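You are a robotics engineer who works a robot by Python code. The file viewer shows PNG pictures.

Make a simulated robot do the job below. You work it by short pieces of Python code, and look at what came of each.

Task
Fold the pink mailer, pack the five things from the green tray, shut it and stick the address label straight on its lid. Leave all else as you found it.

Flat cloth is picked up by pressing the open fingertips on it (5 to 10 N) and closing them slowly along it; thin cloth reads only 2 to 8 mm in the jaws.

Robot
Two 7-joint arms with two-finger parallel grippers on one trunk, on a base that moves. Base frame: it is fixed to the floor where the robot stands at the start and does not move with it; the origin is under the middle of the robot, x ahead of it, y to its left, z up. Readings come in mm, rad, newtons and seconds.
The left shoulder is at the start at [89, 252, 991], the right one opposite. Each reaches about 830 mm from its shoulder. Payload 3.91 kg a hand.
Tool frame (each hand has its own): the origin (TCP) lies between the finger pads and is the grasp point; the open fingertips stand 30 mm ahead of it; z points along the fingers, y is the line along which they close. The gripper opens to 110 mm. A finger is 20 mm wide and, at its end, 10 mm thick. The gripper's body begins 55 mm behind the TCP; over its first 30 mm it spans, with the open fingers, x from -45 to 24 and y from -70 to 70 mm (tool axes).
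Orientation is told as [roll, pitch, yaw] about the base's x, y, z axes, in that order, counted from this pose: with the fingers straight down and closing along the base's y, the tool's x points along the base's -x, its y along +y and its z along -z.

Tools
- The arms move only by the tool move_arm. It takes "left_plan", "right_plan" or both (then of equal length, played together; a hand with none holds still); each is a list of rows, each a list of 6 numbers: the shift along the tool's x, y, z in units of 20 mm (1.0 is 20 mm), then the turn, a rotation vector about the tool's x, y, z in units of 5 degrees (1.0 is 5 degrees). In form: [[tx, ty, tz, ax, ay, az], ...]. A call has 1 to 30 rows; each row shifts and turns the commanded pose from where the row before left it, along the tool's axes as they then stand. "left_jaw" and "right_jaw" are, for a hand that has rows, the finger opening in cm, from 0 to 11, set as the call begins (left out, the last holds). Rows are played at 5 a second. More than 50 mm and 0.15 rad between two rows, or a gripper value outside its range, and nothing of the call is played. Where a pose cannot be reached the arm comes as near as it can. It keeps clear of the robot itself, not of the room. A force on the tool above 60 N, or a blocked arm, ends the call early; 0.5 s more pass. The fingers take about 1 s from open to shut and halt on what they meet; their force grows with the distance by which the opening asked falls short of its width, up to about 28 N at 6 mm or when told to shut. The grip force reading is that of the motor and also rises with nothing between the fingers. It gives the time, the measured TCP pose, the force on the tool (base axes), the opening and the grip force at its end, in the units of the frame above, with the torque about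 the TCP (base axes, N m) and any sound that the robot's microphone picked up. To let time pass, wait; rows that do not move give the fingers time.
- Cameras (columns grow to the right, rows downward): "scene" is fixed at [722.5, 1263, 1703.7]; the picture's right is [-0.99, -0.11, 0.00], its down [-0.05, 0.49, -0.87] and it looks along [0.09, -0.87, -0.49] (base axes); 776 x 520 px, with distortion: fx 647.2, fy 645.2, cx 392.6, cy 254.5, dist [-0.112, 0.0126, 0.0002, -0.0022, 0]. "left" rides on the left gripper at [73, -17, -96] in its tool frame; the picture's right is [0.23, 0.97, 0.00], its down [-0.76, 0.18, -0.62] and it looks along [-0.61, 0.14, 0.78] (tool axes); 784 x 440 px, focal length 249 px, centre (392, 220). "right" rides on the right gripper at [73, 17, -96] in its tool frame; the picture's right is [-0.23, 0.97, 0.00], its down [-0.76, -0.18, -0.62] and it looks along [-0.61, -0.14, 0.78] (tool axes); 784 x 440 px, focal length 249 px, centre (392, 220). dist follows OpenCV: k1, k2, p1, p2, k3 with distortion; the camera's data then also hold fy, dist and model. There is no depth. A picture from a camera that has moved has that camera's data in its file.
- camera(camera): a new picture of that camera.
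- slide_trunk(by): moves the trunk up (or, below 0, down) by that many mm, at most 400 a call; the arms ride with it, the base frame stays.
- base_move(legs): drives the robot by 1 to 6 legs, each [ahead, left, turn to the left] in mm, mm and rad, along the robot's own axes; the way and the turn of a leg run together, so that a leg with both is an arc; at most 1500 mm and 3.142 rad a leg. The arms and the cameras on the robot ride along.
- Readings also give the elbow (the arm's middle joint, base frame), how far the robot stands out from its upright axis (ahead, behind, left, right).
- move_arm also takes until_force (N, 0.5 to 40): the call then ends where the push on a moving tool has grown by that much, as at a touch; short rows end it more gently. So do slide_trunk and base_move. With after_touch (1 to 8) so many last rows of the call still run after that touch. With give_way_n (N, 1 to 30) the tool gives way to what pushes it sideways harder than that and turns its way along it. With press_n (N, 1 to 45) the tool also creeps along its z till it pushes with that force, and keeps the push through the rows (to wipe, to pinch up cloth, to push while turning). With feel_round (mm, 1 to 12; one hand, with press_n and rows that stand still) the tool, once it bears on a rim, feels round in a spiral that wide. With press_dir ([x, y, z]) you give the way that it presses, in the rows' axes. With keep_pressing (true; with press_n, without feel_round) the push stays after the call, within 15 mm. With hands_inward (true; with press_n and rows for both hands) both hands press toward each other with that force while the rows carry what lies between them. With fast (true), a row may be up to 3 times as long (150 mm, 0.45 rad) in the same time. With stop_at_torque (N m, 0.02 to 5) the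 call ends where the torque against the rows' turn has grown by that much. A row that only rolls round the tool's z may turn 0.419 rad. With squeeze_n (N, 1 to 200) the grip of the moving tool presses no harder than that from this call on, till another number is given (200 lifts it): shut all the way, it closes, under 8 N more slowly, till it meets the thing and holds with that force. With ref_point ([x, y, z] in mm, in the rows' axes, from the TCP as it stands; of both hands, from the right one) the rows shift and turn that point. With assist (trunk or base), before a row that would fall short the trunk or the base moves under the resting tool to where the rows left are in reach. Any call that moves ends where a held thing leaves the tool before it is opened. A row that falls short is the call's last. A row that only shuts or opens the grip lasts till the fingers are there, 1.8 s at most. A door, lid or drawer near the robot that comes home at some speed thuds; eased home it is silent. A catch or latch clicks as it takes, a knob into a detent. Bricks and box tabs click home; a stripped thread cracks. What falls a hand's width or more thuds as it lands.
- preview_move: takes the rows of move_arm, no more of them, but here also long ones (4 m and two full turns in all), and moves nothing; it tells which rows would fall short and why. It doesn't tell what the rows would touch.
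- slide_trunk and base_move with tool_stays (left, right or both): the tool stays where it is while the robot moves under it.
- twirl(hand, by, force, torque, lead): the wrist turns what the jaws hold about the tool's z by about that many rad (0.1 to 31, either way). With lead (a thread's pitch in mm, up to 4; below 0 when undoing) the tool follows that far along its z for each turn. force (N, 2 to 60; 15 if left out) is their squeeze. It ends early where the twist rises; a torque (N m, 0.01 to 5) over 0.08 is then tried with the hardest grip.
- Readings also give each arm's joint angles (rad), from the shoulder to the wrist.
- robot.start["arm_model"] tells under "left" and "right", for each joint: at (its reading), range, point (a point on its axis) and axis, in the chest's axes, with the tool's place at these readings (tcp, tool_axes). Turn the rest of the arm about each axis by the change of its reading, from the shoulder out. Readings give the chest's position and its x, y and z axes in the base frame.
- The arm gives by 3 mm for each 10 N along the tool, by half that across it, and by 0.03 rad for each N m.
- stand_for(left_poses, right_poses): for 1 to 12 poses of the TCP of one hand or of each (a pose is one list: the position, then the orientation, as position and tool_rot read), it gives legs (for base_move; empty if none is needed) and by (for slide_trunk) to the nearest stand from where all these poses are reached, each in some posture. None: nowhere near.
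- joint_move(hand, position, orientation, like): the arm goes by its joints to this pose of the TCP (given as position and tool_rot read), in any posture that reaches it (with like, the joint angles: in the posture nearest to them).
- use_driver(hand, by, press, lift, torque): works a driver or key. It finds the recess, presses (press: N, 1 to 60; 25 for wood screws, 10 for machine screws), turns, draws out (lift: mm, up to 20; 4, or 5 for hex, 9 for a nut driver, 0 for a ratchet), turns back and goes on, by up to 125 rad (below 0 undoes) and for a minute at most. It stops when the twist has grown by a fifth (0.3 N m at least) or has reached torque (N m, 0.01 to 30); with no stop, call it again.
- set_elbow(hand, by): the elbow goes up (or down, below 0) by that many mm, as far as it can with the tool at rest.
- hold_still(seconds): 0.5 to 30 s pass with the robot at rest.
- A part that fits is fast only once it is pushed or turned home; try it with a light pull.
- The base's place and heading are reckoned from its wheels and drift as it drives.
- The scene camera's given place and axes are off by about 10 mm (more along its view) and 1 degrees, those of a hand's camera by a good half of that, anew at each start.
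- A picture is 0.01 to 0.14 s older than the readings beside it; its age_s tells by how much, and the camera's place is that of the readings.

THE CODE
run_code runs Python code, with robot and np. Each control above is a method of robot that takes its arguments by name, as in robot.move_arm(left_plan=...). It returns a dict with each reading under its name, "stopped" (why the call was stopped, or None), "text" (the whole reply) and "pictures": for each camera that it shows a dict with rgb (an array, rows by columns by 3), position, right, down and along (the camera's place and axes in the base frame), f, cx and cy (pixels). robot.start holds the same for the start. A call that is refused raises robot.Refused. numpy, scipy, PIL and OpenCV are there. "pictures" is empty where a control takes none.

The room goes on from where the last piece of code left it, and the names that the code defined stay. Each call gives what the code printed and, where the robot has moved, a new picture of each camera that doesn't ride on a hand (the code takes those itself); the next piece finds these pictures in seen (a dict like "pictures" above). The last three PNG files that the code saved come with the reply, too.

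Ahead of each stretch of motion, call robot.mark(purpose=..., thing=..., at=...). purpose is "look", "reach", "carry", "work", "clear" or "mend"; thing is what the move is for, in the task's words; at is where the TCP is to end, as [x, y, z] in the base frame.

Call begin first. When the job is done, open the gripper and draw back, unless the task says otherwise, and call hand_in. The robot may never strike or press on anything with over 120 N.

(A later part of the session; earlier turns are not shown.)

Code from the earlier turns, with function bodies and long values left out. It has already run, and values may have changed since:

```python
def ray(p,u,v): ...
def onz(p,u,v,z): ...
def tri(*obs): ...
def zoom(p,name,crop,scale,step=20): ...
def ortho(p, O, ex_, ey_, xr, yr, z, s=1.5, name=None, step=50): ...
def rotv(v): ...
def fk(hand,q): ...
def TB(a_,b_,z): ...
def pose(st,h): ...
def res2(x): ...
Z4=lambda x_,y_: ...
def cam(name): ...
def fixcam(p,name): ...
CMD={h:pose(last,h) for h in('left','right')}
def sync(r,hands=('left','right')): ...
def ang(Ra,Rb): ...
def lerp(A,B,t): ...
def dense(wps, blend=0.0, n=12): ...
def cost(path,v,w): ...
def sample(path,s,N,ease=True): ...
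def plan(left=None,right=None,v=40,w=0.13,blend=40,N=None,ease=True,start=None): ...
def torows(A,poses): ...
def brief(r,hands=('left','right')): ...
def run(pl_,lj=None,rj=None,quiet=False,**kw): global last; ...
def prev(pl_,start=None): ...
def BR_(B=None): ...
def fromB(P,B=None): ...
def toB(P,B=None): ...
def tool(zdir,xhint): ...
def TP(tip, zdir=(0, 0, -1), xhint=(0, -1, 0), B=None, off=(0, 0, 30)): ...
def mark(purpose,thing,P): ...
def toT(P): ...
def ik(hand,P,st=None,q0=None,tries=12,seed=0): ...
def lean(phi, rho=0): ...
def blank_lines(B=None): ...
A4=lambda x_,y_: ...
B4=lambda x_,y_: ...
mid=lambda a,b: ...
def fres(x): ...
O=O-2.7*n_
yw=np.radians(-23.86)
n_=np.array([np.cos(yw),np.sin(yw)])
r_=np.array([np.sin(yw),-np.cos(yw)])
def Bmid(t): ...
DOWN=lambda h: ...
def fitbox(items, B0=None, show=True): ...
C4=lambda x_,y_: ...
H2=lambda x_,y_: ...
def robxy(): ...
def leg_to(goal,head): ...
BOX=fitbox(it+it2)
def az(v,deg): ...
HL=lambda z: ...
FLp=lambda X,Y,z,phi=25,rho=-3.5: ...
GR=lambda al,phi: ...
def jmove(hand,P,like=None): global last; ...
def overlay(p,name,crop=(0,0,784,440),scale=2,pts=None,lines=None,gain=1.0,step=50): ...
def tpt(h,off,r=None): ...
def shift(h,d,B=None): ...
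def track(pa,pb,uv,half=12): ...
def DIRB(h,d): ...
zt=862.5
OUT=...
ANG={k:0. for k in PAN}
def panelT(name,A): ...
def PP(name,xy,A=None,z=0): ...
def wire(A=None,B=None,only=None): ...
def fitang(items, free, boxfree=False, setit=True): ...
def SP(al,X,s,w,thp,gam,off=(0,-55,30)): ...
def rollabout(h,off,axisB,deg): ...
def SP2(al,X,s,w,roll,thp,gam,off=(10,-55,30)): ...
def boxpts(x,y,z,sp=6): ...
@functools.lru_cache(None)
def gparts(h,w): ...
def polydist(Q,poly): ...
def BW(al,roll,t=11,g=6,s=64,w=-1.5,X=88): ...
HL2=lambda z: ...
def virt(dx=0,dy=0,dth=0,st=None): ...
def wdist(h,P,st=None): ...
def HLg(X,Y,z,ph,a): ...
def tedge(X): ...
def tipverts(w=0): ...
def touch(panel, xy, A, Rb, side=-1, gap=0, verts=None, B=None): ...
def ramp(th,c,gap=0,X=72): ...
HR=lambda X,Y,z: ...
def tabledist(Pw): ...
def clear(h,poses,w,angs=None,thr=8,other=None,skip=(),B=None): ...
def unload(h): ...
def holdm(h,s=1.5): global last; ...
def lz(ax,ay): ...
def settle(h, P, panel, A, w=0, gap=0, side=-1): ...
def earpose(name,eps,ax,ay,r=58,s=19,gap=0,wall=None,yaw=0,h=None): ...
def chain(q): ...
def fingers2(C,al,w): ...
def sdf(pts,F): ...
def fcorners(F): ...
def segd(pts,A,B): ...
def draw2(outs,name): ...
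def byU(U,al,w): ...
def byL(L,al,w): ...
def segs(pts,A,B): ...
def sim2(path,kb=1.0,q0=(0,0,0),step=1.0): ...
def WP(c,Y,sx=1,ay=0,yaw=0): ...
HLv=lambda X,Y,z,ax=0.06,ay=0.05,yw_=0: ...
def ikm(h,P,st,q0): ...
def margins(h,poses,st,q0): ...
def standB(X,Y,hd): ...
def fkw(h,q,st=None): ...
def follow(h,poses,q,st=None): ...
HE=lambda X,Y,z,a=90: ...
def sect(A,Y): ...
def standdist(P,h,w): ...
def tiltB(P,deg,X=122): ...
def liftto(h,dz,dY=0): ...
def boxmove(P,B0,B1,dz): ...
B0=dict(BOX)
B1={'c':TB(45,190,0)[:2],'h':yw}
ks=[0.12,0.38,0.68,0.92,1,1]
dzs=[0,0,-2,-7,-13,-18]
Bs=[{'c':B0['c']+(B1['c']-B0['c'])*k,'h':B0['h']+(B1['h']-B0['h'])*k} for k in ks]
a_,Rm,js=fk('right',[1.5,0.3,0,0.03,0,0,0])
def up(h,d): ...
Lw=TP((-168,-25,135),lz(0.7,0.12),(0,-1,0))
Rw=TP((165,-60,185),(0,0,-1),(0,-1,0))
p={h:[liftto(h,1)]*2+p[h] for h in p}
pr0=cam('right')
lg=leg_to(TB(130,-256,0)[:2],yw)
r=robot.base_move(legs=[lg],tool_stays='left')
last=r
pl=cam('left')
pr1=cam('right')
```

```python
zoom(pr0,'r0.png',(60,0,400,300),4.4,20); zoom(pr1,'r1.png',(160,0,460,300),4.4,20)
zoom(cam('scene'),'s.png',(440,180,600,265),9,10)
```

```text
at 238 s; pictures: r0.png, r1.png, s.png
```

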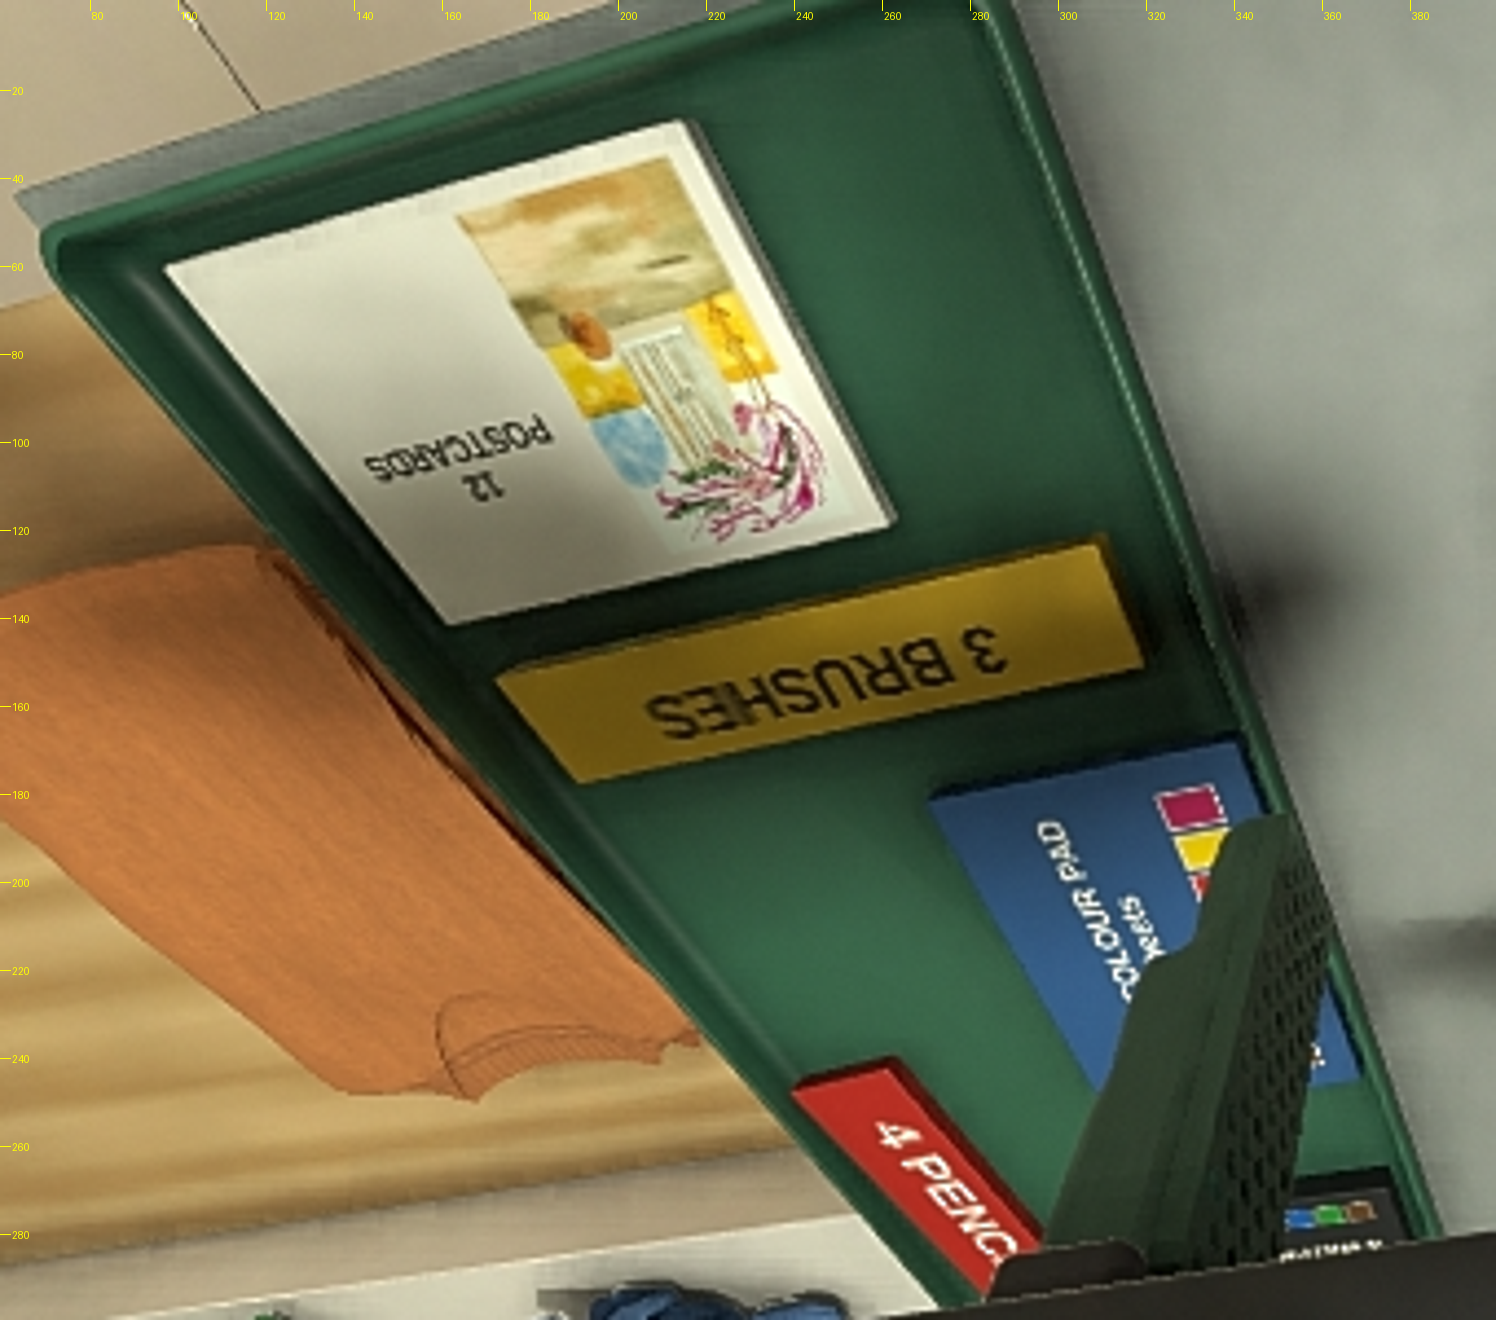

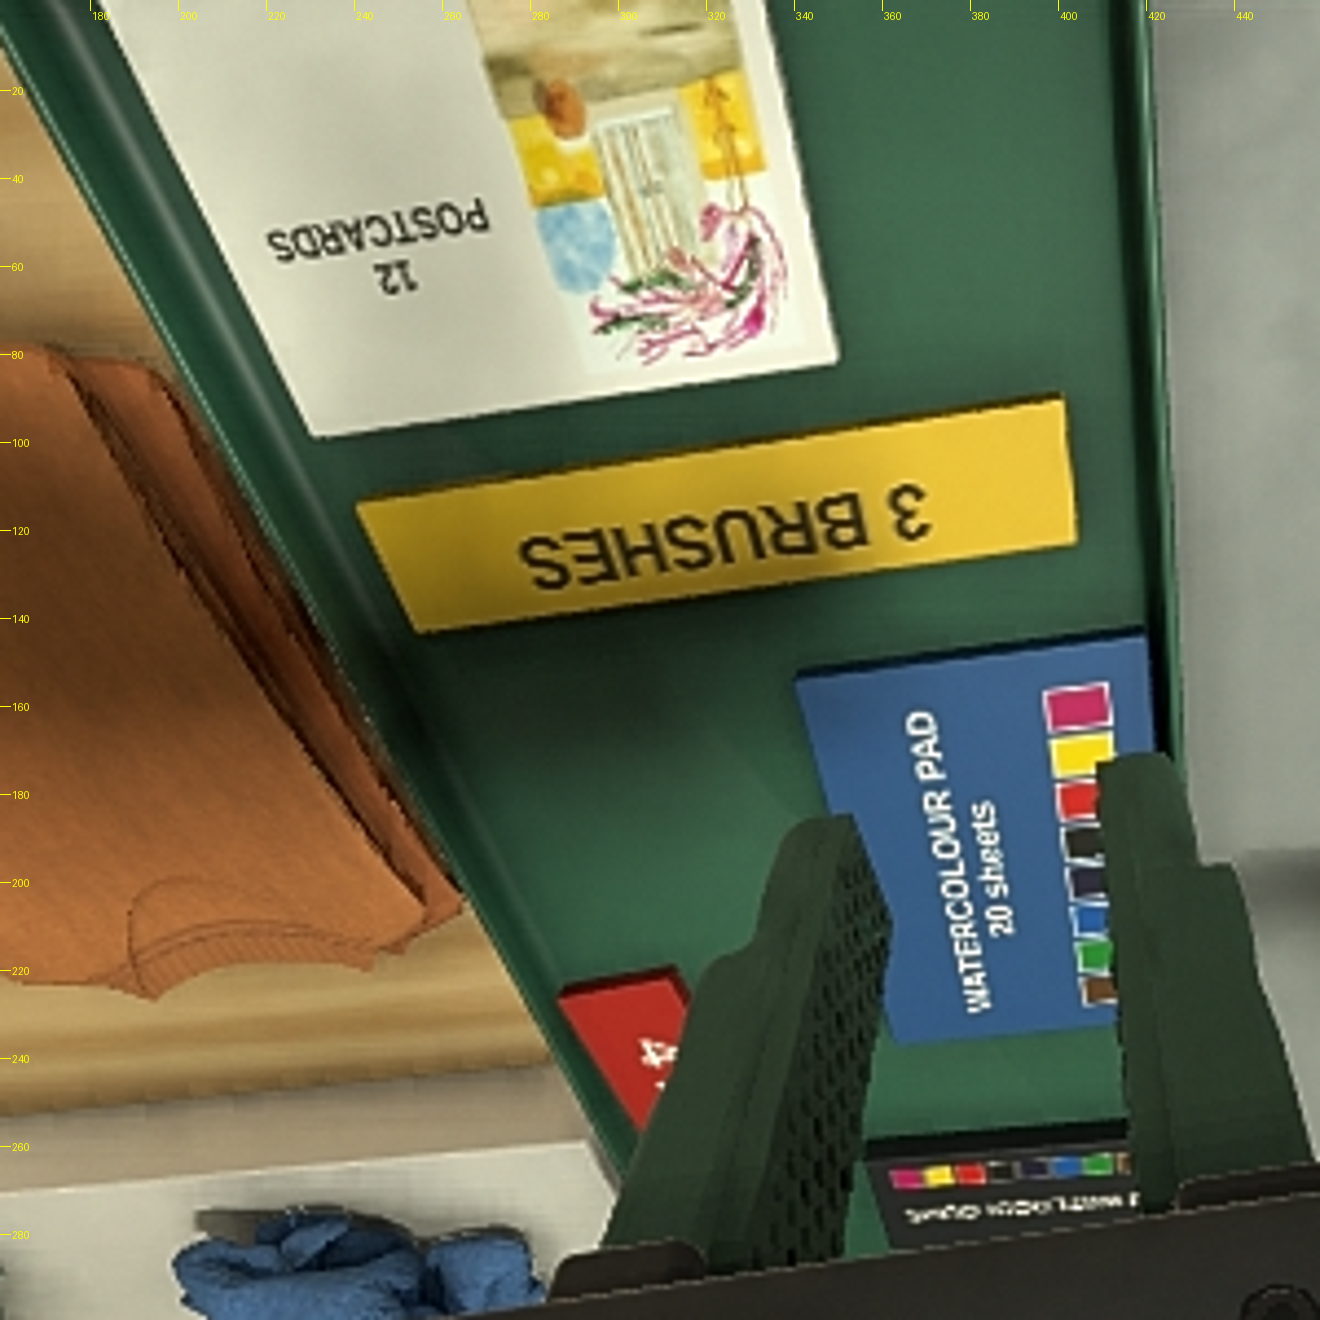

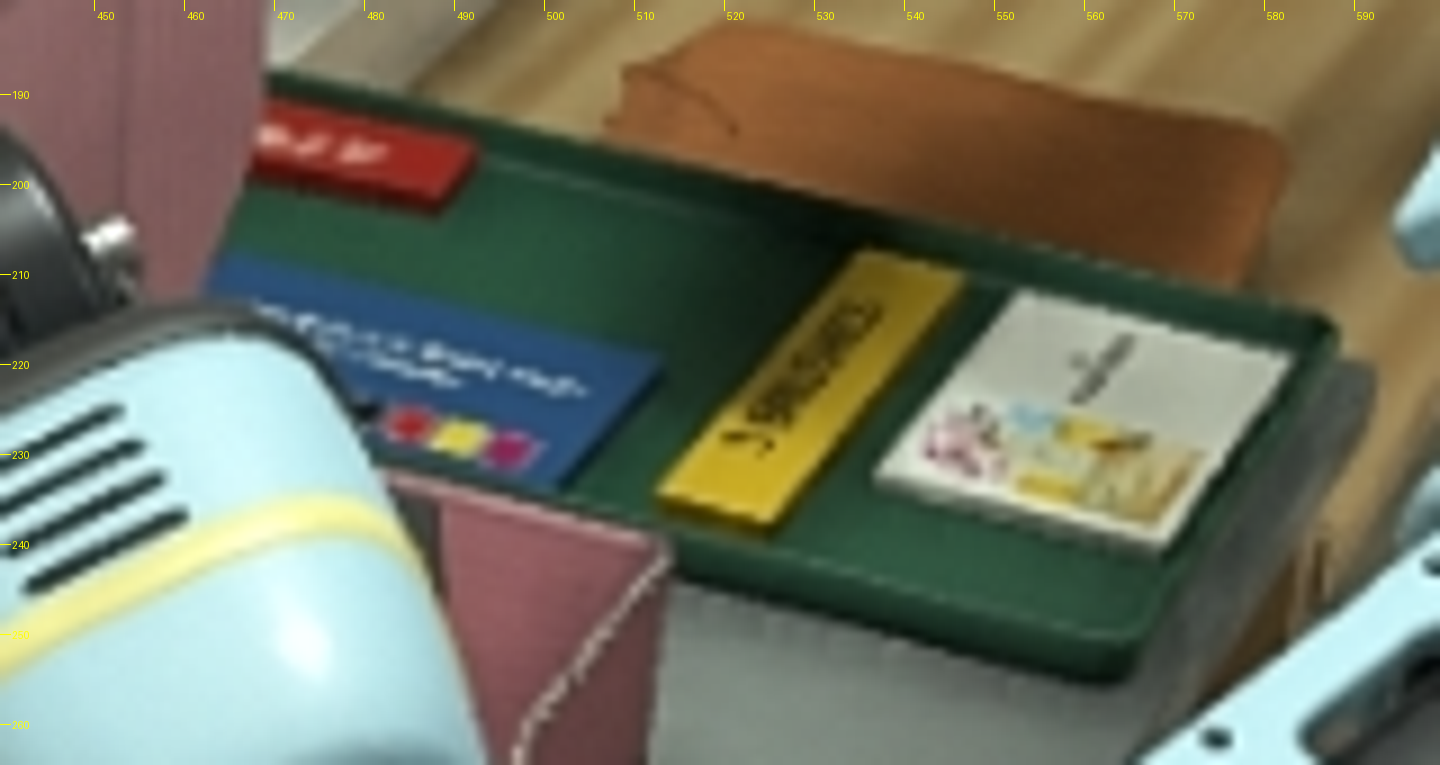

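```python
Z0=lambda x,y:(60+x/4.4-0.5,y/4.4-0.5); Z1=lambda x,y:(160+x/4.4-0.5,y/4.4-0.5)
def tT(P): return np.array([*toT(P)[:2],P[2]-zt]).round(1)
for nm,a_,b_ in(('post BR',(449,625),(314,437)),('post BL',(889,525),(839,362)),('brush FR',(496,680),(356,506)),('brush BR',(580,784),(418,633)),('brush FL',(1097,546),(1064,400)),('brush BL',(1145,667),(1077,543)),('pad FR',(930,801),(797,680)),('pad FL',(1233,742),(1143,636)),('pad FR bottom',(932,790),(797,671)),('pen FR',(793,1092),(559,999)),('pen FL',(886,1068),(672,978)),('pen FL bot',(896,1055),(676,965)),('orange dot',(588,335),(562,108))):
    P,e=tri((pr0,*Z0(*a_)),(pr1,*Z1(*b_))); print(nm,tT(P),np.round(e,1))
for nm,p_,uv,z in(('post FR',pr0,Z0(164,267),7),('post FL',pr0,Z0(682,120),7),('pad BL',pr0,Z0(1357,1078),8),('pad BR',pr1,Z1(897,1043),8),('paint FR',pr1,Z1(864,1160),15),('paint FL',pr0,Z0(1385,1186),15),('rimL',pr1,Z1(1152,60),17),('rimL in',pr1,Z1(1135,60),17),('floorL',pr1,Z1(1112,60),0),('rimL',pr1,Z1(1182,700),17),('floorL',pr1,Z1(1143,560),0),('rimL hl',pr0,Z0(1100,290),17),('rimL hl',pr1,Z1(1153,250),17),('table corner',pr0,Z0(15,192),-3),('rimF',pr0,Z0(450,100),17)):
    print(nm,tT(onz(p_,*uv,zt+z)))
```

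```text
post BR [503.1 102.2   8.7] [1. 1.]
post BL [362.5 105.2   8.8] [0.5 0.5]
brush FR [499.5 119.2  11.7] [0.7 0.7]
brush BR [501.1 155.1  10.5] [0.8 0.8]
brush FL [307.8 121.6  12.7] [0.8 0.8]
brush BL [308.8 156.9  12.7] [0.6 0.6]
pad FR [396.7 186.    8. ] [0.6 0.6]
pad FL [293.1 186.6   9.9] [0.4 0.4]
pad FR bottom [397.4 184.9   3.1] [0.3 0.3]
pen FR [520.7 295.9   7.2] [0.4 0.4]
pen FL [472.5 288.5  11.6] [0.2 0.2]
pen FL bot [474.8 291.1   0.8] [0.4 0.4]
orange dot [410.5  47.6   9.4] [0.8 0.8]
post FR [502.6  13.4   7. ]
post FL [361.4  16.6   7. ]
pad BL [296.9 335.6   8. ]
pad BR [399.7 334.3   8. ]
paint FR [425.7 390.5  15. ]
paint FL [300.5 392.3  15. ]
rimL [281.3  58.2  17. ]
rimL in [284.8  57.7  17. ]
floorL [288.7  56.8   0. ]
rimL [283.7 204.2  17. ]
floorL [290.9 167.8   0. ]
rimL hl [280.4  67.   17. ]
rimL hl [283.6  91.9  17. ]
table corner [533.6  -8.2  -3. ]
rimF [402.5   3.6  17. ]
at 238 s; pictures: none, as the robot has not moved
```

```python
TBL={'c':np.array(O[:2]),'h':yw}
print(tT(fromB((300,200,10),TBL)))
def TT(tip,zdir=(0,0,-1),yaw=0,off=(0,0,30)): return TP(tip,az(zdir,yaw),az((0,-1,0),yaw),B=TBL,off=off)
def ttp(h,off,r=None):
    p_,Rm=pose(r or last,h); return tT(p_+Rm@np.array(off,float))
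def shT(h,d): return shift(h,d,TBL)
zk=(np.sin(np.radians(18)),0,-np.cos(np.radians(18)))
Hk=TT((295,259,32),zk,-1.2,off=(0,65,30))
p=plan(right=[TT((345,215,120),lz(0.18,0),-1),Hk],v=34,w=0.1,blend=40)
clear('right',p['right'],110,thr=25); prev(p)
mark('reach','blue watercolour pad',Hk)
r=run(p,rj=110); print(ttp('right',(0,65,30)),r['right_joint angles'])
pr2=cam('right'); zoom(pr2,'r.png',(0,0,784,440),2,50); zoom(pr2,'r2.png',(420,0,640,270),4.5,10)
```

```text
[300. 200.  10.]
   right clear | n 7
7 rows: every row is in reach
t 240.8 stopped: None
  left tip(box) [-168.   -25.8  134.6] err [ 0.9 -0.1  0.6] 0.0 F(box) [-0.5 -0.3  0. ] T [-0.   -0.02  0.04] w 31.8 0.0
  right tip(box) [312.4  67.   50.3] err [ 0.5 -0.8 -1.8] 0.005 F(box) [-1.   0.2 -0.2] T [0.   0.   0.03] w 109.9 0.1
  > right joints allow a turn about the tool's z of: [1.92, -4.014]
  > stops so far: 1
[295.6 258.5  30. ] [1.955, 0.56, -1.812, 1.628, 1.429, -1.623, 1.093]
at 241 s; pictures: scene, r.png, r2.png
```

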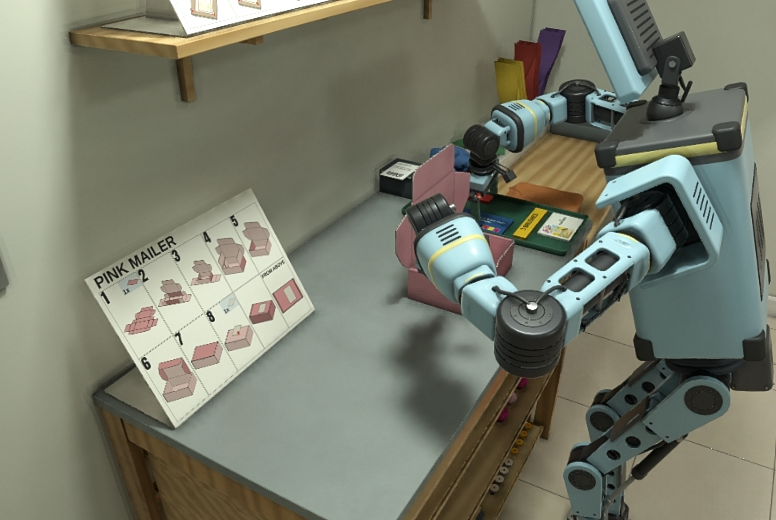

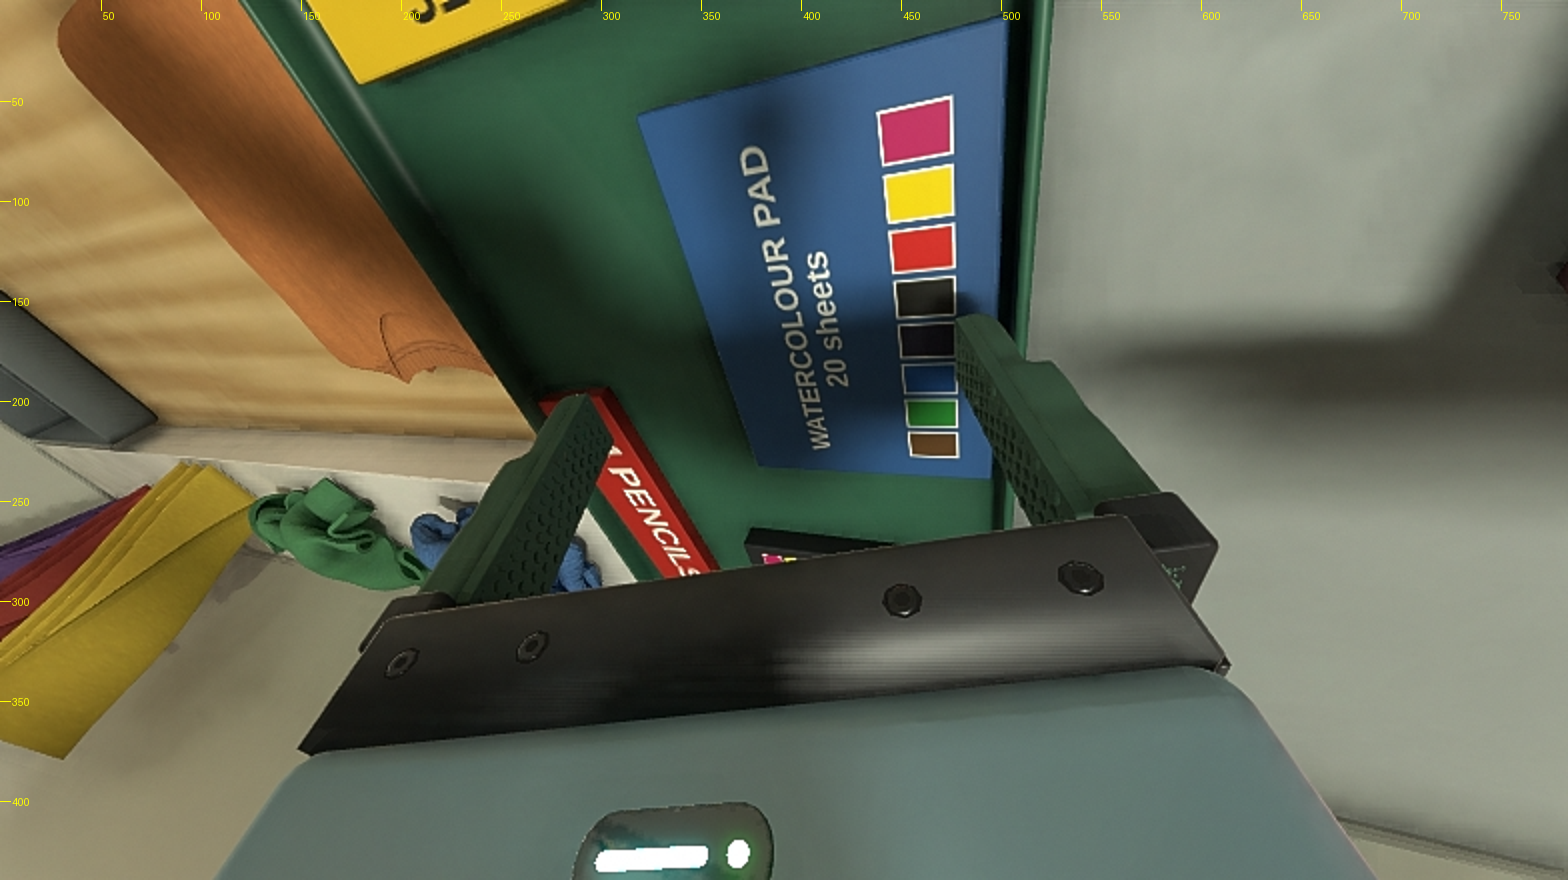

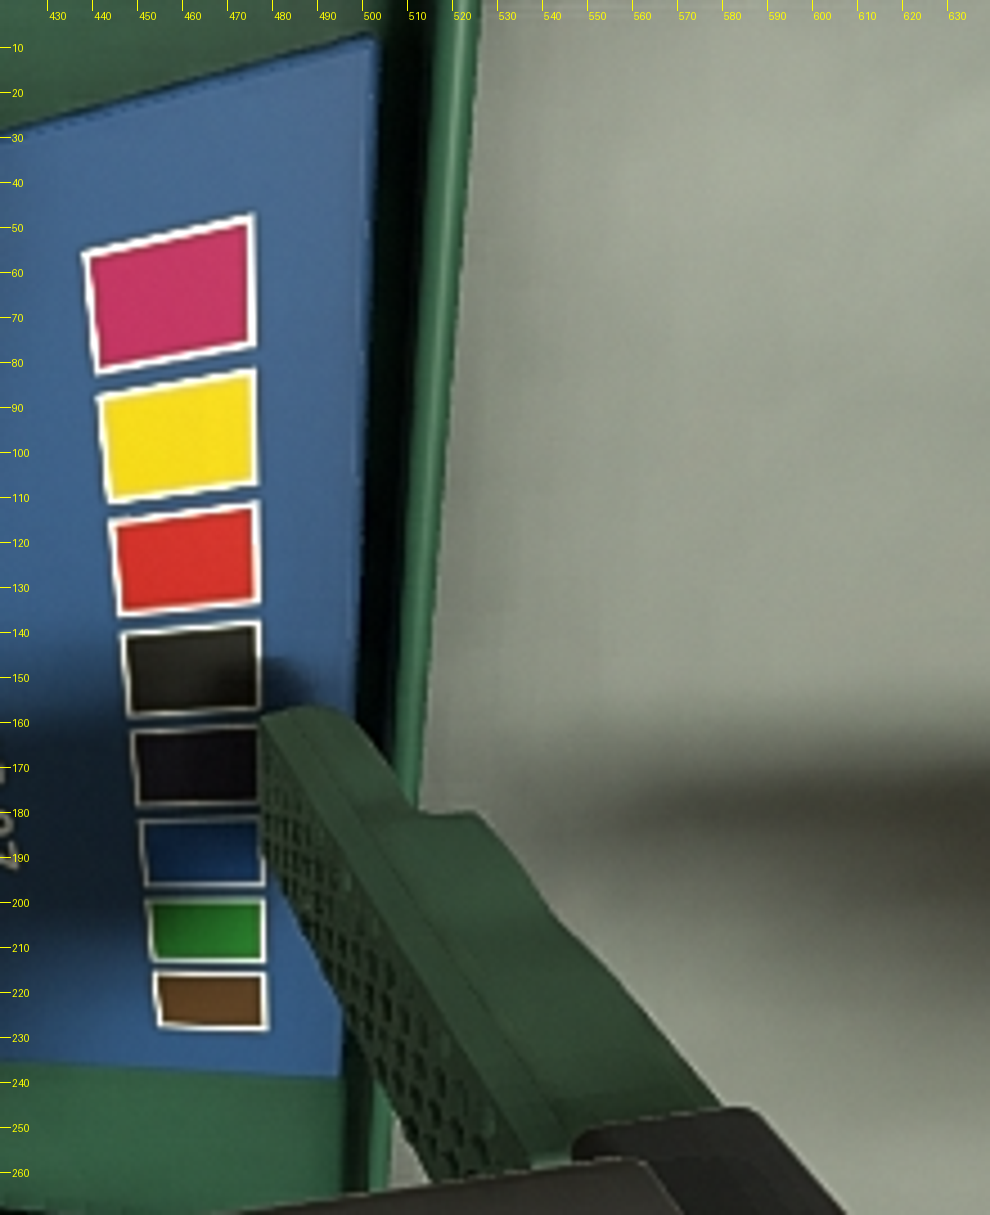

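```python
Z2=lambda x,y:(420+x/4.5-0.5,y/4.5-0.5)
print('cam',tT(pr2['position']))
for nm,uv,z in(('pad FL',Z2(379,40),9),('pad L mid',Z2(358,690),9),('pad BL',Z2(340,1078),9),('pad FR',H2(638,116),9),('pad BR',H2(758,466),9),('rim in',Z2(398,690),17),('rim out',Z2(424,690),17),('rim in',Z2(438,40),17),('rim out',Z2(478,40),17),('finger outer',Z2(352,715),31),('finger inner',Z2(262,718),33.2)):
    print(nm,tT(onz(pr2,*uv,zt+z)))
for nm,a_,b_ in(('pad FL',Z1(1143,636),Z2(379,40)),('pad FR',Z1(797,680),H2(638,116)),('pad BR',Z1(897,1043),H2(758,466))):
    P,e=tri((pr1,*a_),(pr2,*b_)); print(nm,tT(P),np.round(e,1))
print(ttp('right',(10,65,30)),ttp('right',(10,55,30)))
```

```text
cam [292.7 178.1 166.3]
pad FL [292.4 185.4   9. ]
pad L mid [293.3 256.6   9. ]
pad BL [295.1 332.5   9. ]
pad FR [396.5 183.4   9. ]
pad BR [400.4 330.8   9. ]
rim in [288.4 253.   17. ]
rim out [285.3 253.3  17. ]
rim in [287.3 186.3  17. ]
rim out [283.9 187.1  17. ]
finger outer [293.8 248.8  31. ]
finger inner [304.  247.2  33.2]
pad FL [292.8 185.3  11.7] [0.4 0.4]
pad FR [395.4 183.6  11.3] [0.5 0.5]
pad BR [398.4 329.   12.4] [1.1 1.1]
[295.4 248.5  30. ] [304.9 248.3  33.1]
at 241 s; pictures: none, as the robot has not moved
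```

```python
mark('work','blue watercolour pad: slide it off the tray wall',TT((315,258,9),zk,-1.2,off=(0,65,30)))
r=run({'right':[shT('right',(-4,0,-d)) for d in(7,12,16,19,22,25,27)]},until_force=2.5); print(ttp('right',(0,65,30)))
r=run({'right':[shT('right',(d,0,0)) for d in(0,4,10,16,22)]},press_n=4,press_dir=DOWN('right')); print(ttp('right',(0,65,30)))
pr2=cam('right'); zoom(pr2,'r.png',(0,0,784,440),2,50)
```

```text
t 242.7 stopped: stopped in row 6 (right hand): the force on the tool changed by as much as was asked; the commanded pose now lies on the row's line, as far along as the tool got
  left tip(box) [-168.   -26.1  134.7] err [ 0.9 -0.4  0.7] 0.0 F(box) [ 0.8 -0.1  0.3] T [-0.   -0.02  0.02] w 31.8 0.0
  right tip(box) [310.5  66.5  31.3] err [0. 0. 0.] 0.0 F(box) [-0.3 -0.   1. ] T [-0.01 -0.    0.01] w 109.7 0.1
  > right joints allow a turn about the tool's z of: [1.92, -4.014]
  > stops so far: 1
  > stopped in row 6 (right hand): the force on the tool changed by as much as was asked; the commanded pose now lies on the row's line, as far along as the tool got
[293.7 257.9  11.1]
t 244.2 stopped: None
  left tip(box) [-168.2  -26.1  134.5] err [ 0.7 -0.3  0.5] 0.0 F(box) [-0.1  0.3  0. ] T [0.03 0.03 0.03] w 31.8 0.0
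  right tip(box) [330.5  65.9  31.8] err [0. 0. 0.] 0.0 F(box) [-1.5 -0.2  4.1] T [-0.01  0.26 -0.05] w 109.7 0.5
  > right joints allow a turn about the tool's z of: [1.92, -4.014]
  > stops so far: 1
[313.6 257.5  12.1]
at 244 s; pictures: scene, r.png
```

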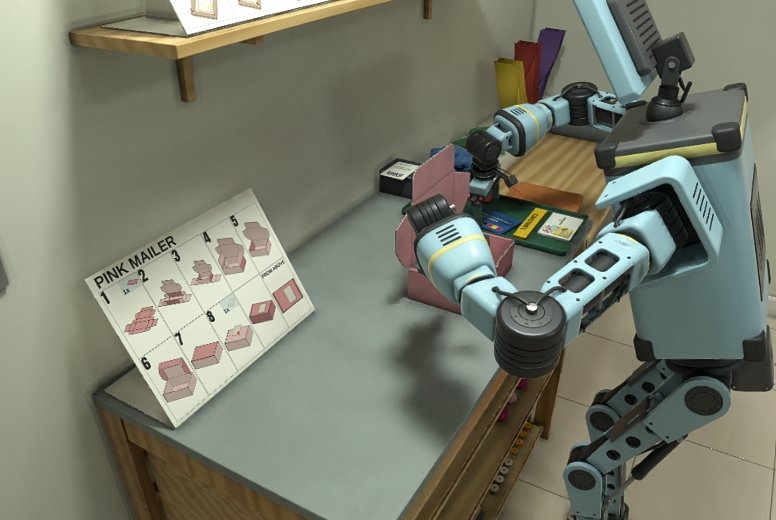

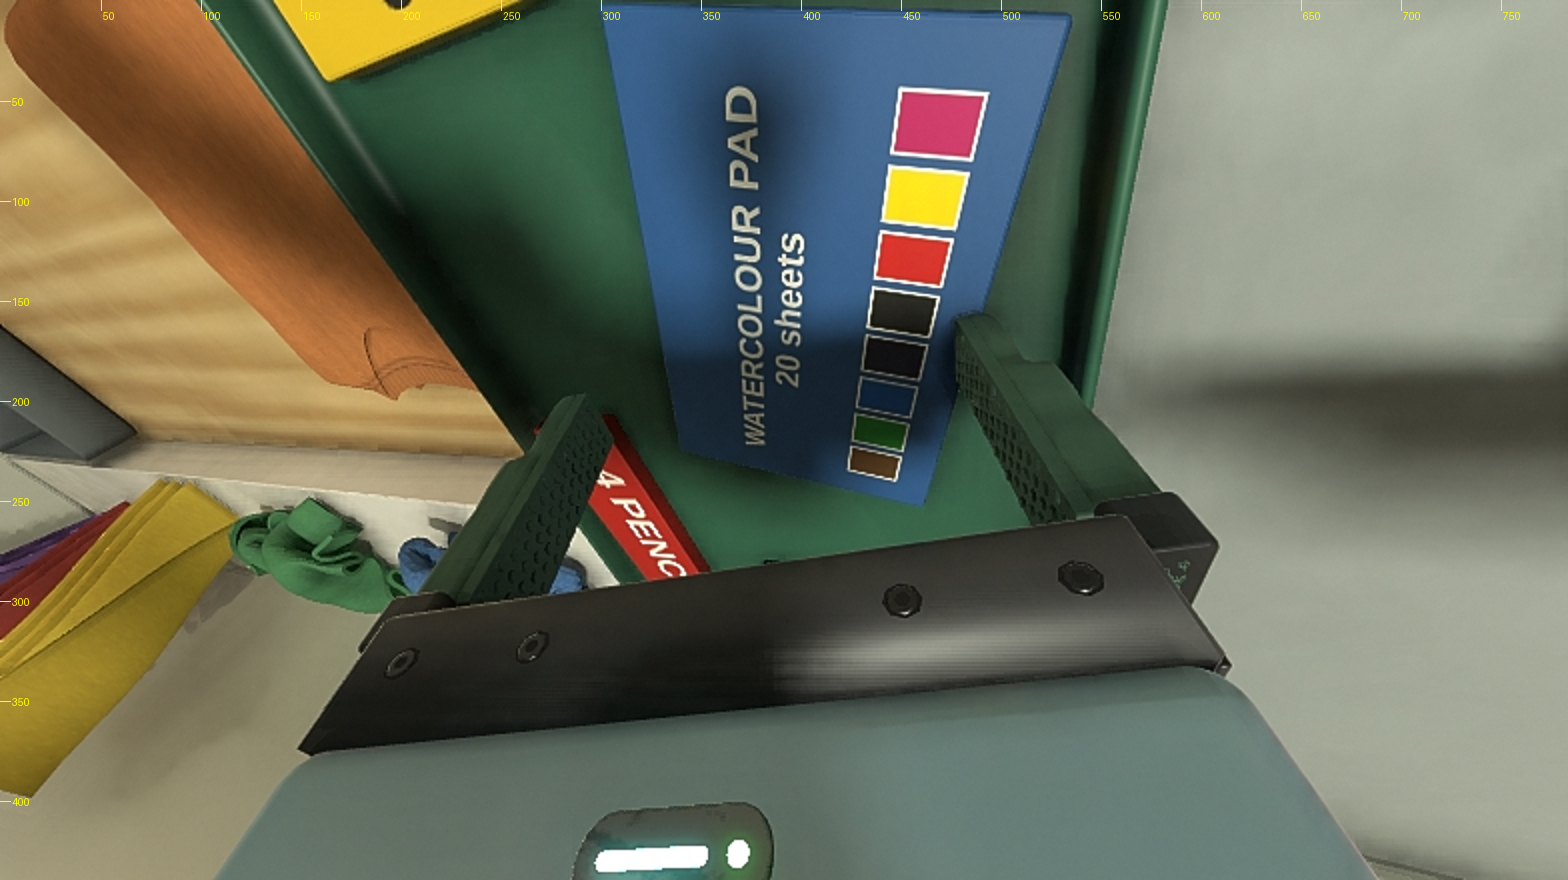

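```python
def rect(p_,uvs,z):
    Q=np.array([tT(onz(p_,*uv,zt+z))[:2] for uv in uvs])  # FL, FR, BR, BL
    ex_=(Q[1]-Q[0]+Q[2]-Q[3])/2; ey_=(Q[3]-Q[0]+Q[2]-Q[1])/2
    th=np.degrees(np.arctan2(ex_[1]-ey_[0],ex_[0]+ey_[1])); print(Q.tolist(),'centre',Q.mean(0).round(1),'size',np.linalg.norm(ex_).round(1),np.linalg.norm(ey_).round(1),'turn',round(th,1)); return Q.mean(0),th
cP,thP=rect(pr2,[H2(1071,15),H2(604,7),H2(681,449),H2(924,505)],11.5)
```

```text
[[298.3, 186.1], [397.3, 160.2], [436.3, 300.2], [335.4, 326.3]] centre [366.8 243.2] size 103.3 145.2 turn -14.9
at 244 s; pictures: none, as the robot has not moved
```

```python
Hp=TT((*cP,19),yaw=thP)
p=plan(right=[TT((322,256,19),lz(0.24,0),-5,off=(0,65,30)),Hp],v=16,w=0.085,blend=8)
print([tT(P[0]+P[1]@np.array([0,65,30.])).tolist() for P in p['right']]); prev(p)
mark('reach','blue watercolour pad',TT((*cP,3),yaw=thP))
r=run(p,quiet=True); print(ttp('right',(0,0,30)),r['right_width'])
pr2=cam('right')
drop=lambda s:[[pose(last,'right')[0]+pose(last,'right')[1]@np.array([x,s*55,30+d]) for x,d in((10,0),(10,8),(-10,8))],[pose(last,'right')[0]+pose(last,'right')[1]@np.array([x,s*55,30+8]) for x in(70,-70)]]
overlay(pr2,'r.png',(200,0,600,300),3.8,lines=drop(1)+drop(-1))
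```

```text
[[317.0, 256.9, 14.8], [318.8, 256.6, 18.1], [315.3, 257.3, 18.7], [310.5, 258.3, 18.8], [306.1, 259.4, 18.9], [304.0, 260.0, 19.0]]
6 rows: every row is in reach
[368.7 244.4  16.9] 109.7
at 246 s; pictures: scene, r.png
```

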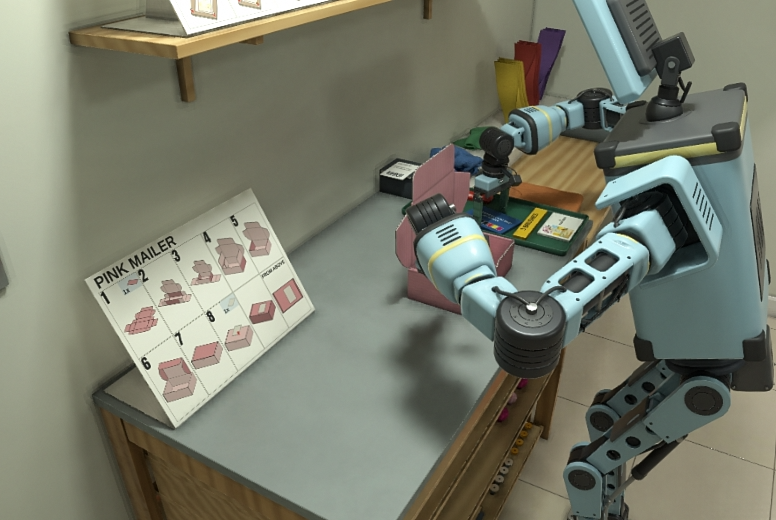

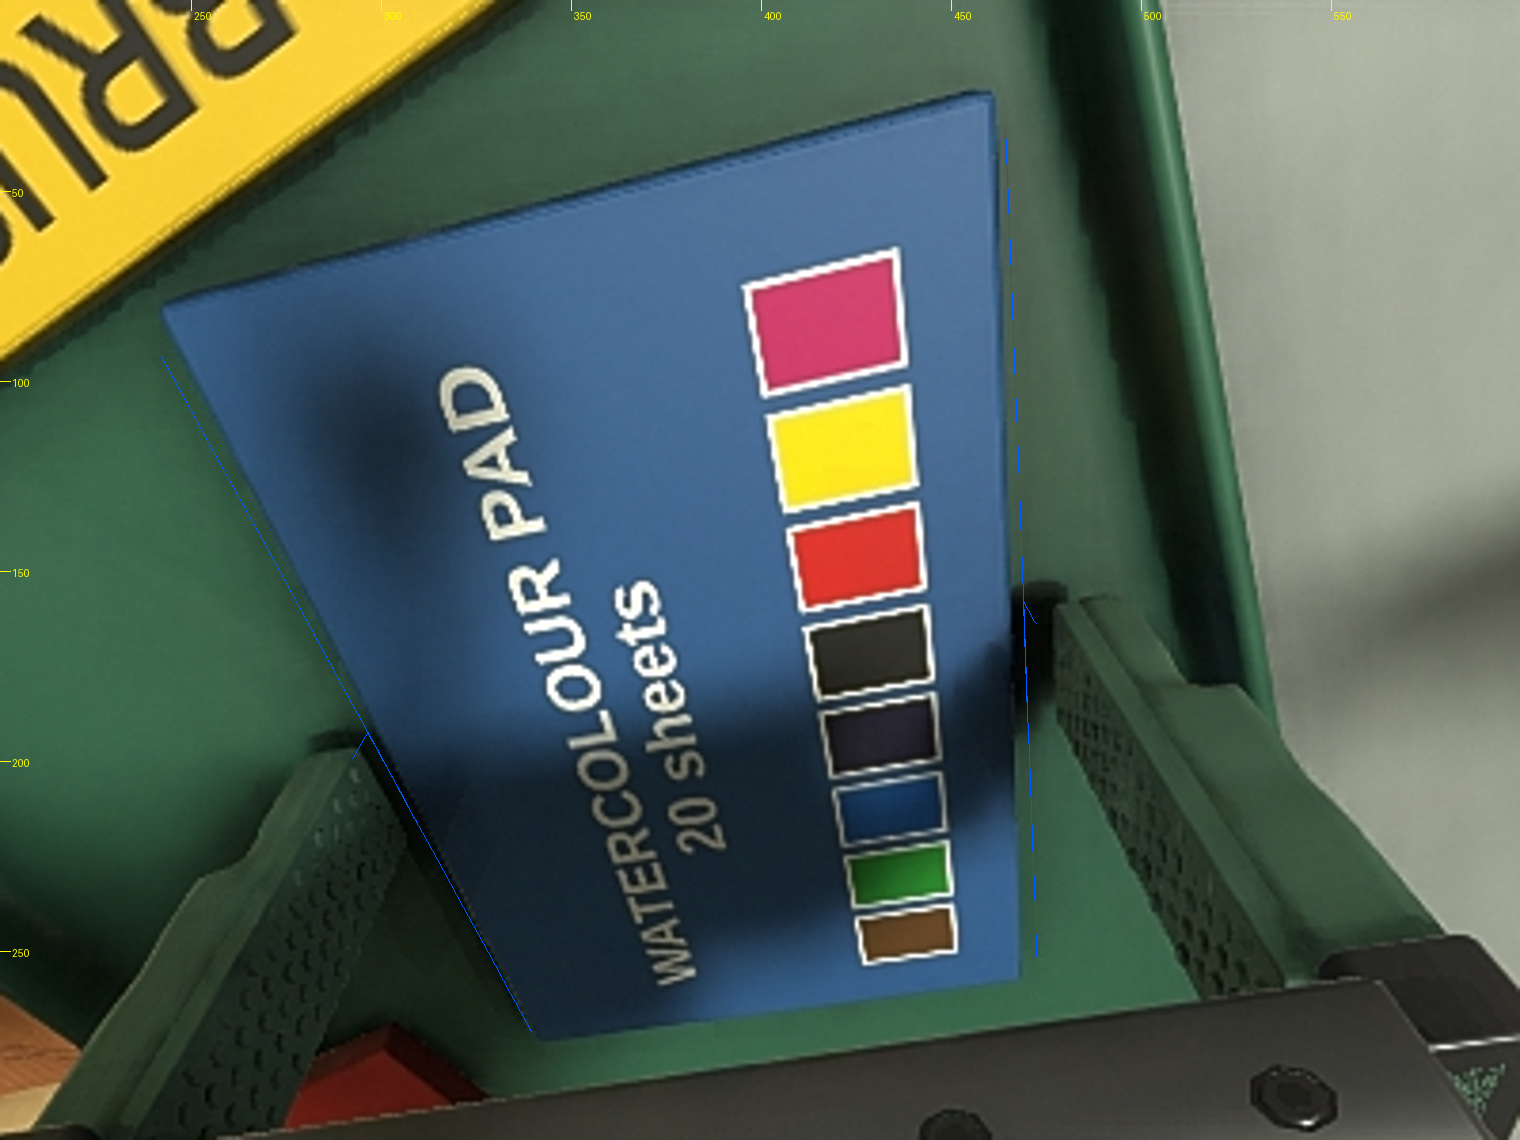

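```python
def shtool(h,d): return (CMD[h][0]+CMD[h][1]@np.array(d,float),CMD[h][1])
r=run({'right':[shtool('right',(0,-2,d)) for d in(2,7,12,15.5)]},until_force=3,quiet=True); print(r['stopped'],ttp('right',(0,0,30)),r['right_contact_force'])
if ttp('right',(0,0,30))[2]<6:
    if r['stopped']: CMD['right']=CMD['right']
    r=run({'right':[shtool('right',(0,0,-0.8 if r['stopped'] else 0))]*2},rj=0,squeeze_n=14,quiet=True); print(r['right_width'],r['right_finger_force'],r['right_contact_force'])
pr2=cam('right'); overlay(pr2,'r.png')
```

```text
None [370.1 245.    3. ] [0.2, 0.9, 1.0]
104.6 13.1 [0.5, -0.1, 3.2]
at 248 s; pictures: scene, r.png
```

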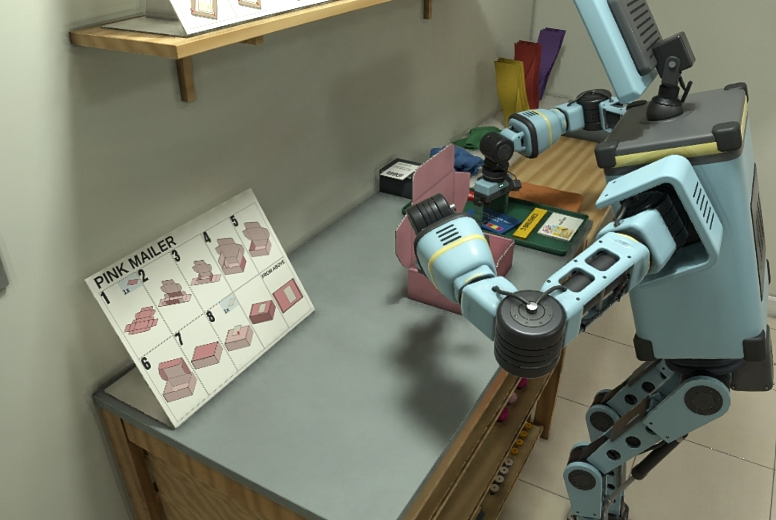

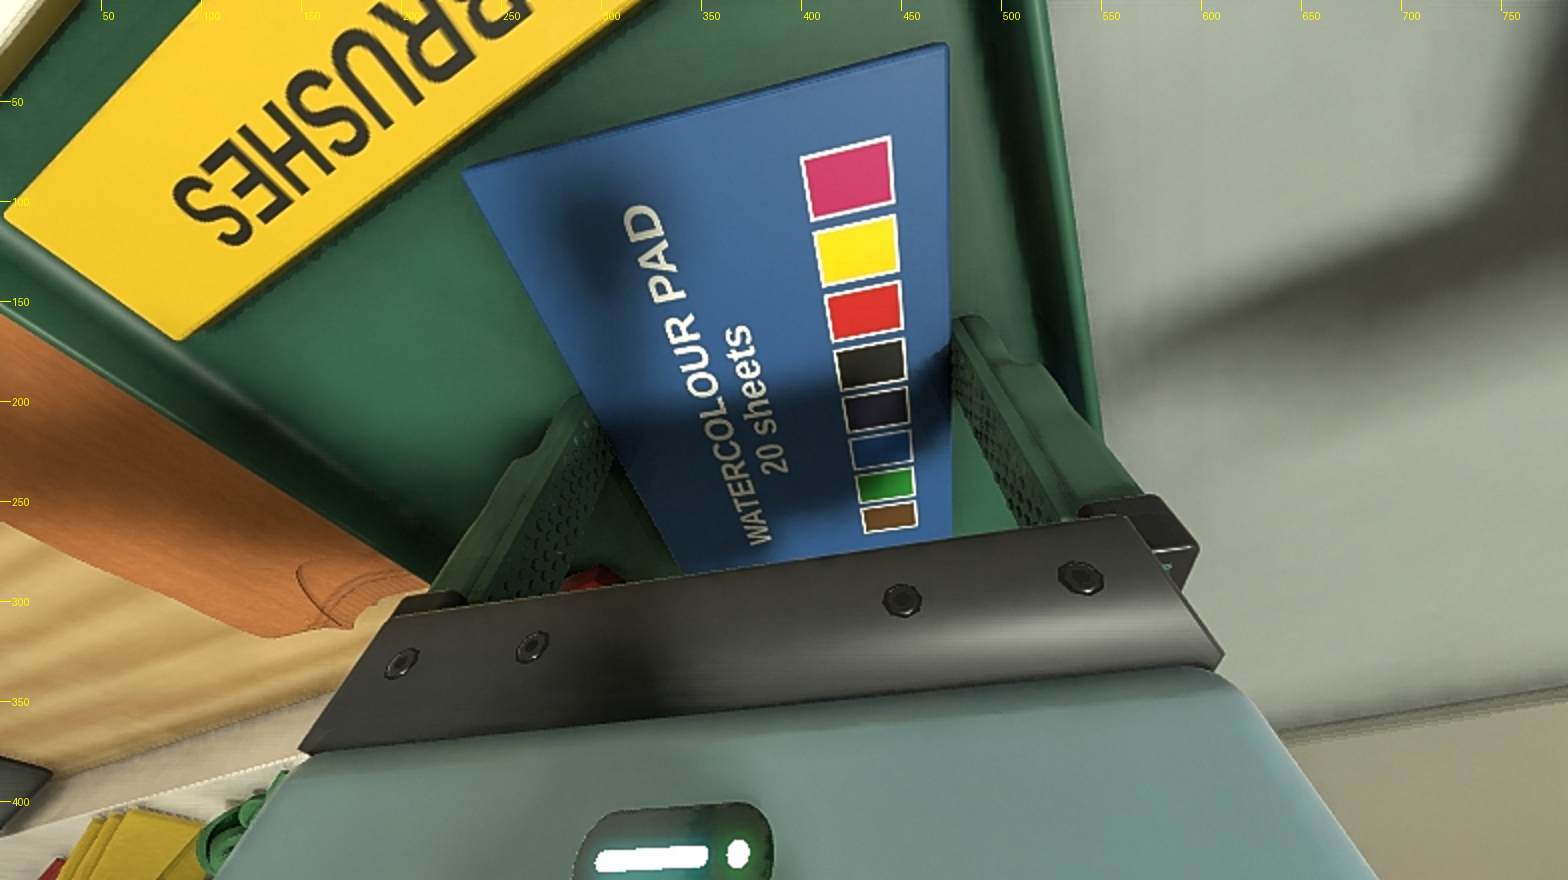

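```python
pp,Rm=pose(last,'right'); o,d=ray(pr2,*H2(1198,548)); o=Rm.T@(o-pp); d=Rm.T@d
print('knuckle corner',[(o+d*(x-o[0])/d[0]).round(1) for x in(10,12,15)])
def PB(X,Y,z,zdir=(0,0,-1),yaw=90): return TP((X,Y,z),zdir,az((0,-1,0),yaw))
def itemclear(poses,hx,hy,th):
    pts=boxpts((-hx,hx),(-hy,hy),(30-th,30),5); rep={}
    Ts={k:panelT(k,ANG) for k in OUT}
    for i,P in enumerate(poses):
        Q=toB(P[0]+pts@P[1].T)
        for k,(Rm,t) in Ts.items():
            L=(Q-t)@Rm; dz=np.maximum(np.abs(L[:,2]+1.5)-1.5,0); m=dz<15
            if m.any():
                dd=np.hypot(dz[m],polydist(L[m,:2],OUT[k])).min()
                if dd<15: rep.setdefault(k,[]).append((i,round(float(dd),1)))
    print('   item',{k:(min(d for i,d in v),v[0][0],v[-1][0]) for k,v in rep.items()})
ANG['dustR']=18
wC=[shT('right',(0,0,45)),TT((335,200,108),yaw=35),PB(150,-32,110,yaw=88),PB(30,-22,108),PB(0,-3,92)]
p=plan(right=wC,v=42,w=0.145,blend=35)
clear('right',p['right'],105,thr=15,other=('left',CMD['left'],32)); itemclear(p['right'],75,53,9); prev(p)
clear('right',[PB(0,0,1)],108,thr=15,other=('left',CMD['left'],32))
print([np.round(x,2).tolist() for x in follow('right',p['right'],np.array(last['right_joint angles']))[::4]])
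```

```text
knuckle corner [array([ 10. ,  70.7, -51. ]), array([ 12. ,  69.4, -52.3]), array([ 15. ,  67.4, -54.4])]
   right body/dustR 0.0 [11-12]; f-/dustR 8.4 [12-12]; f-/lid 7.5 [17-17]; body/lid 12.0 [17-17] | n 18
   item {'dustR': (6.3, 10, 11)}
18 rows: every row is in reach
   right f+tip/table 4.0 [0-0]; f+tip/base 1.0 [0-0]; f+/front 4.3 [0-0]; f-tip/table 4.0 [0-0]; f-tip/base 1.0 [0-0]; f-tip/back 15.0 [0-0]; f-/back 3.0 [0-0]; f-/lid 3.0 [0-0]; body/back 15.0 [0-0]; body/lid 9.0 [0-0] | n 1
[[1.87, 0.78, -1.74, 1.73, 1.49, -1.37, 1.21], [1.97, 0.8, -1.69, 1.87, 1.57, -1.47, 0.79], [2.0, 0.72, -1.66, 1.95, 1.61, -1.51, 0.39], [2.0, 0.5, -1.64, 1.95, 1.61, -1.51, 0.04], [1.97, 0.03, -1.64, 1.53, 1.61, -1.51, -0.08]]
at 248 s; pictures: scene
```

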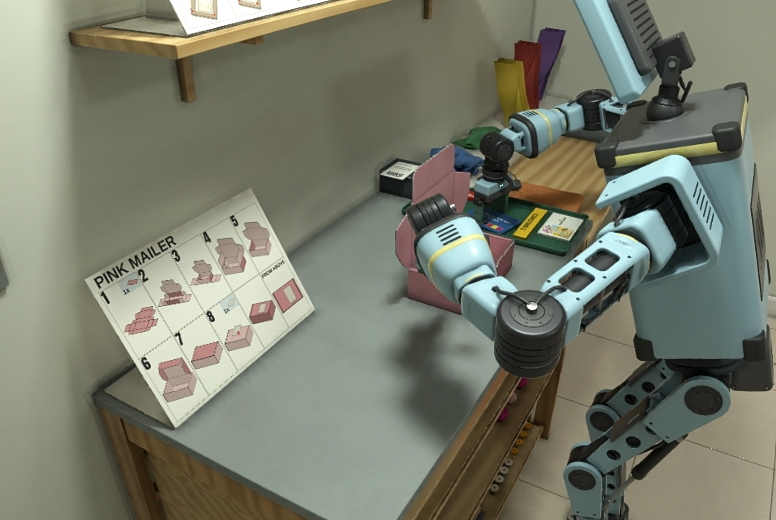

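```python
wC=[shT('right',(0,0,45)),TT((335,175,108),yaw=40),PB(190,-50,110,yaw=82),PB(60,-38,108),PB(0,-3,92)]
p=plan(right=wC,v=42,w=0.145,blend=35)
clear('right',p['right'],105,thr=15,other=('left',CMD['left'],32)); itemclear(p['right'],75,53,9)
import io,contextlib
mark('carry','blue watercolour pad',PB(0,0,1))
buf=io.StringIO()
with contextlib.redirect_stdout(buf): clear('right',p['right'][:-3],105,thr=8)
if 'clear' in buf.getvalue():
    r=run(p); F=np.array(r['right_contact_force'])
    pl=cam('left'); overlay(pl,'l.png',lines=wire()); pr=cam('right'); overlay(pr,'r.png',lines=wire())
```

```text
right f-/lid 7.5 [17-17]; body/lid 12.0 [17-17] | n 18
   item {}
t 251.8 stopped: None
  left tip(box) [-167.7  -25.9  134.8] err [ 1.2 -0.1  0.8] 0.0 F(box) [-0.6  0.5  0.9] T [ 0.06 -0.01  0.  ] w 31.8 0.1
  right tip(box) [-0.2 -2.8 88. ] err [-0.5  0.2 -4. ] 0.011 F(box) [ 0.2 -0.4 -1.1] T [ 0.02 -0.04 -0.01] w 104.6 13.0
  > right joints allow a turn about the tool's z of: [3.142, -2.793]
  > stops so far: 1
at 252 s; pictures: scene, l.png, r.png
```

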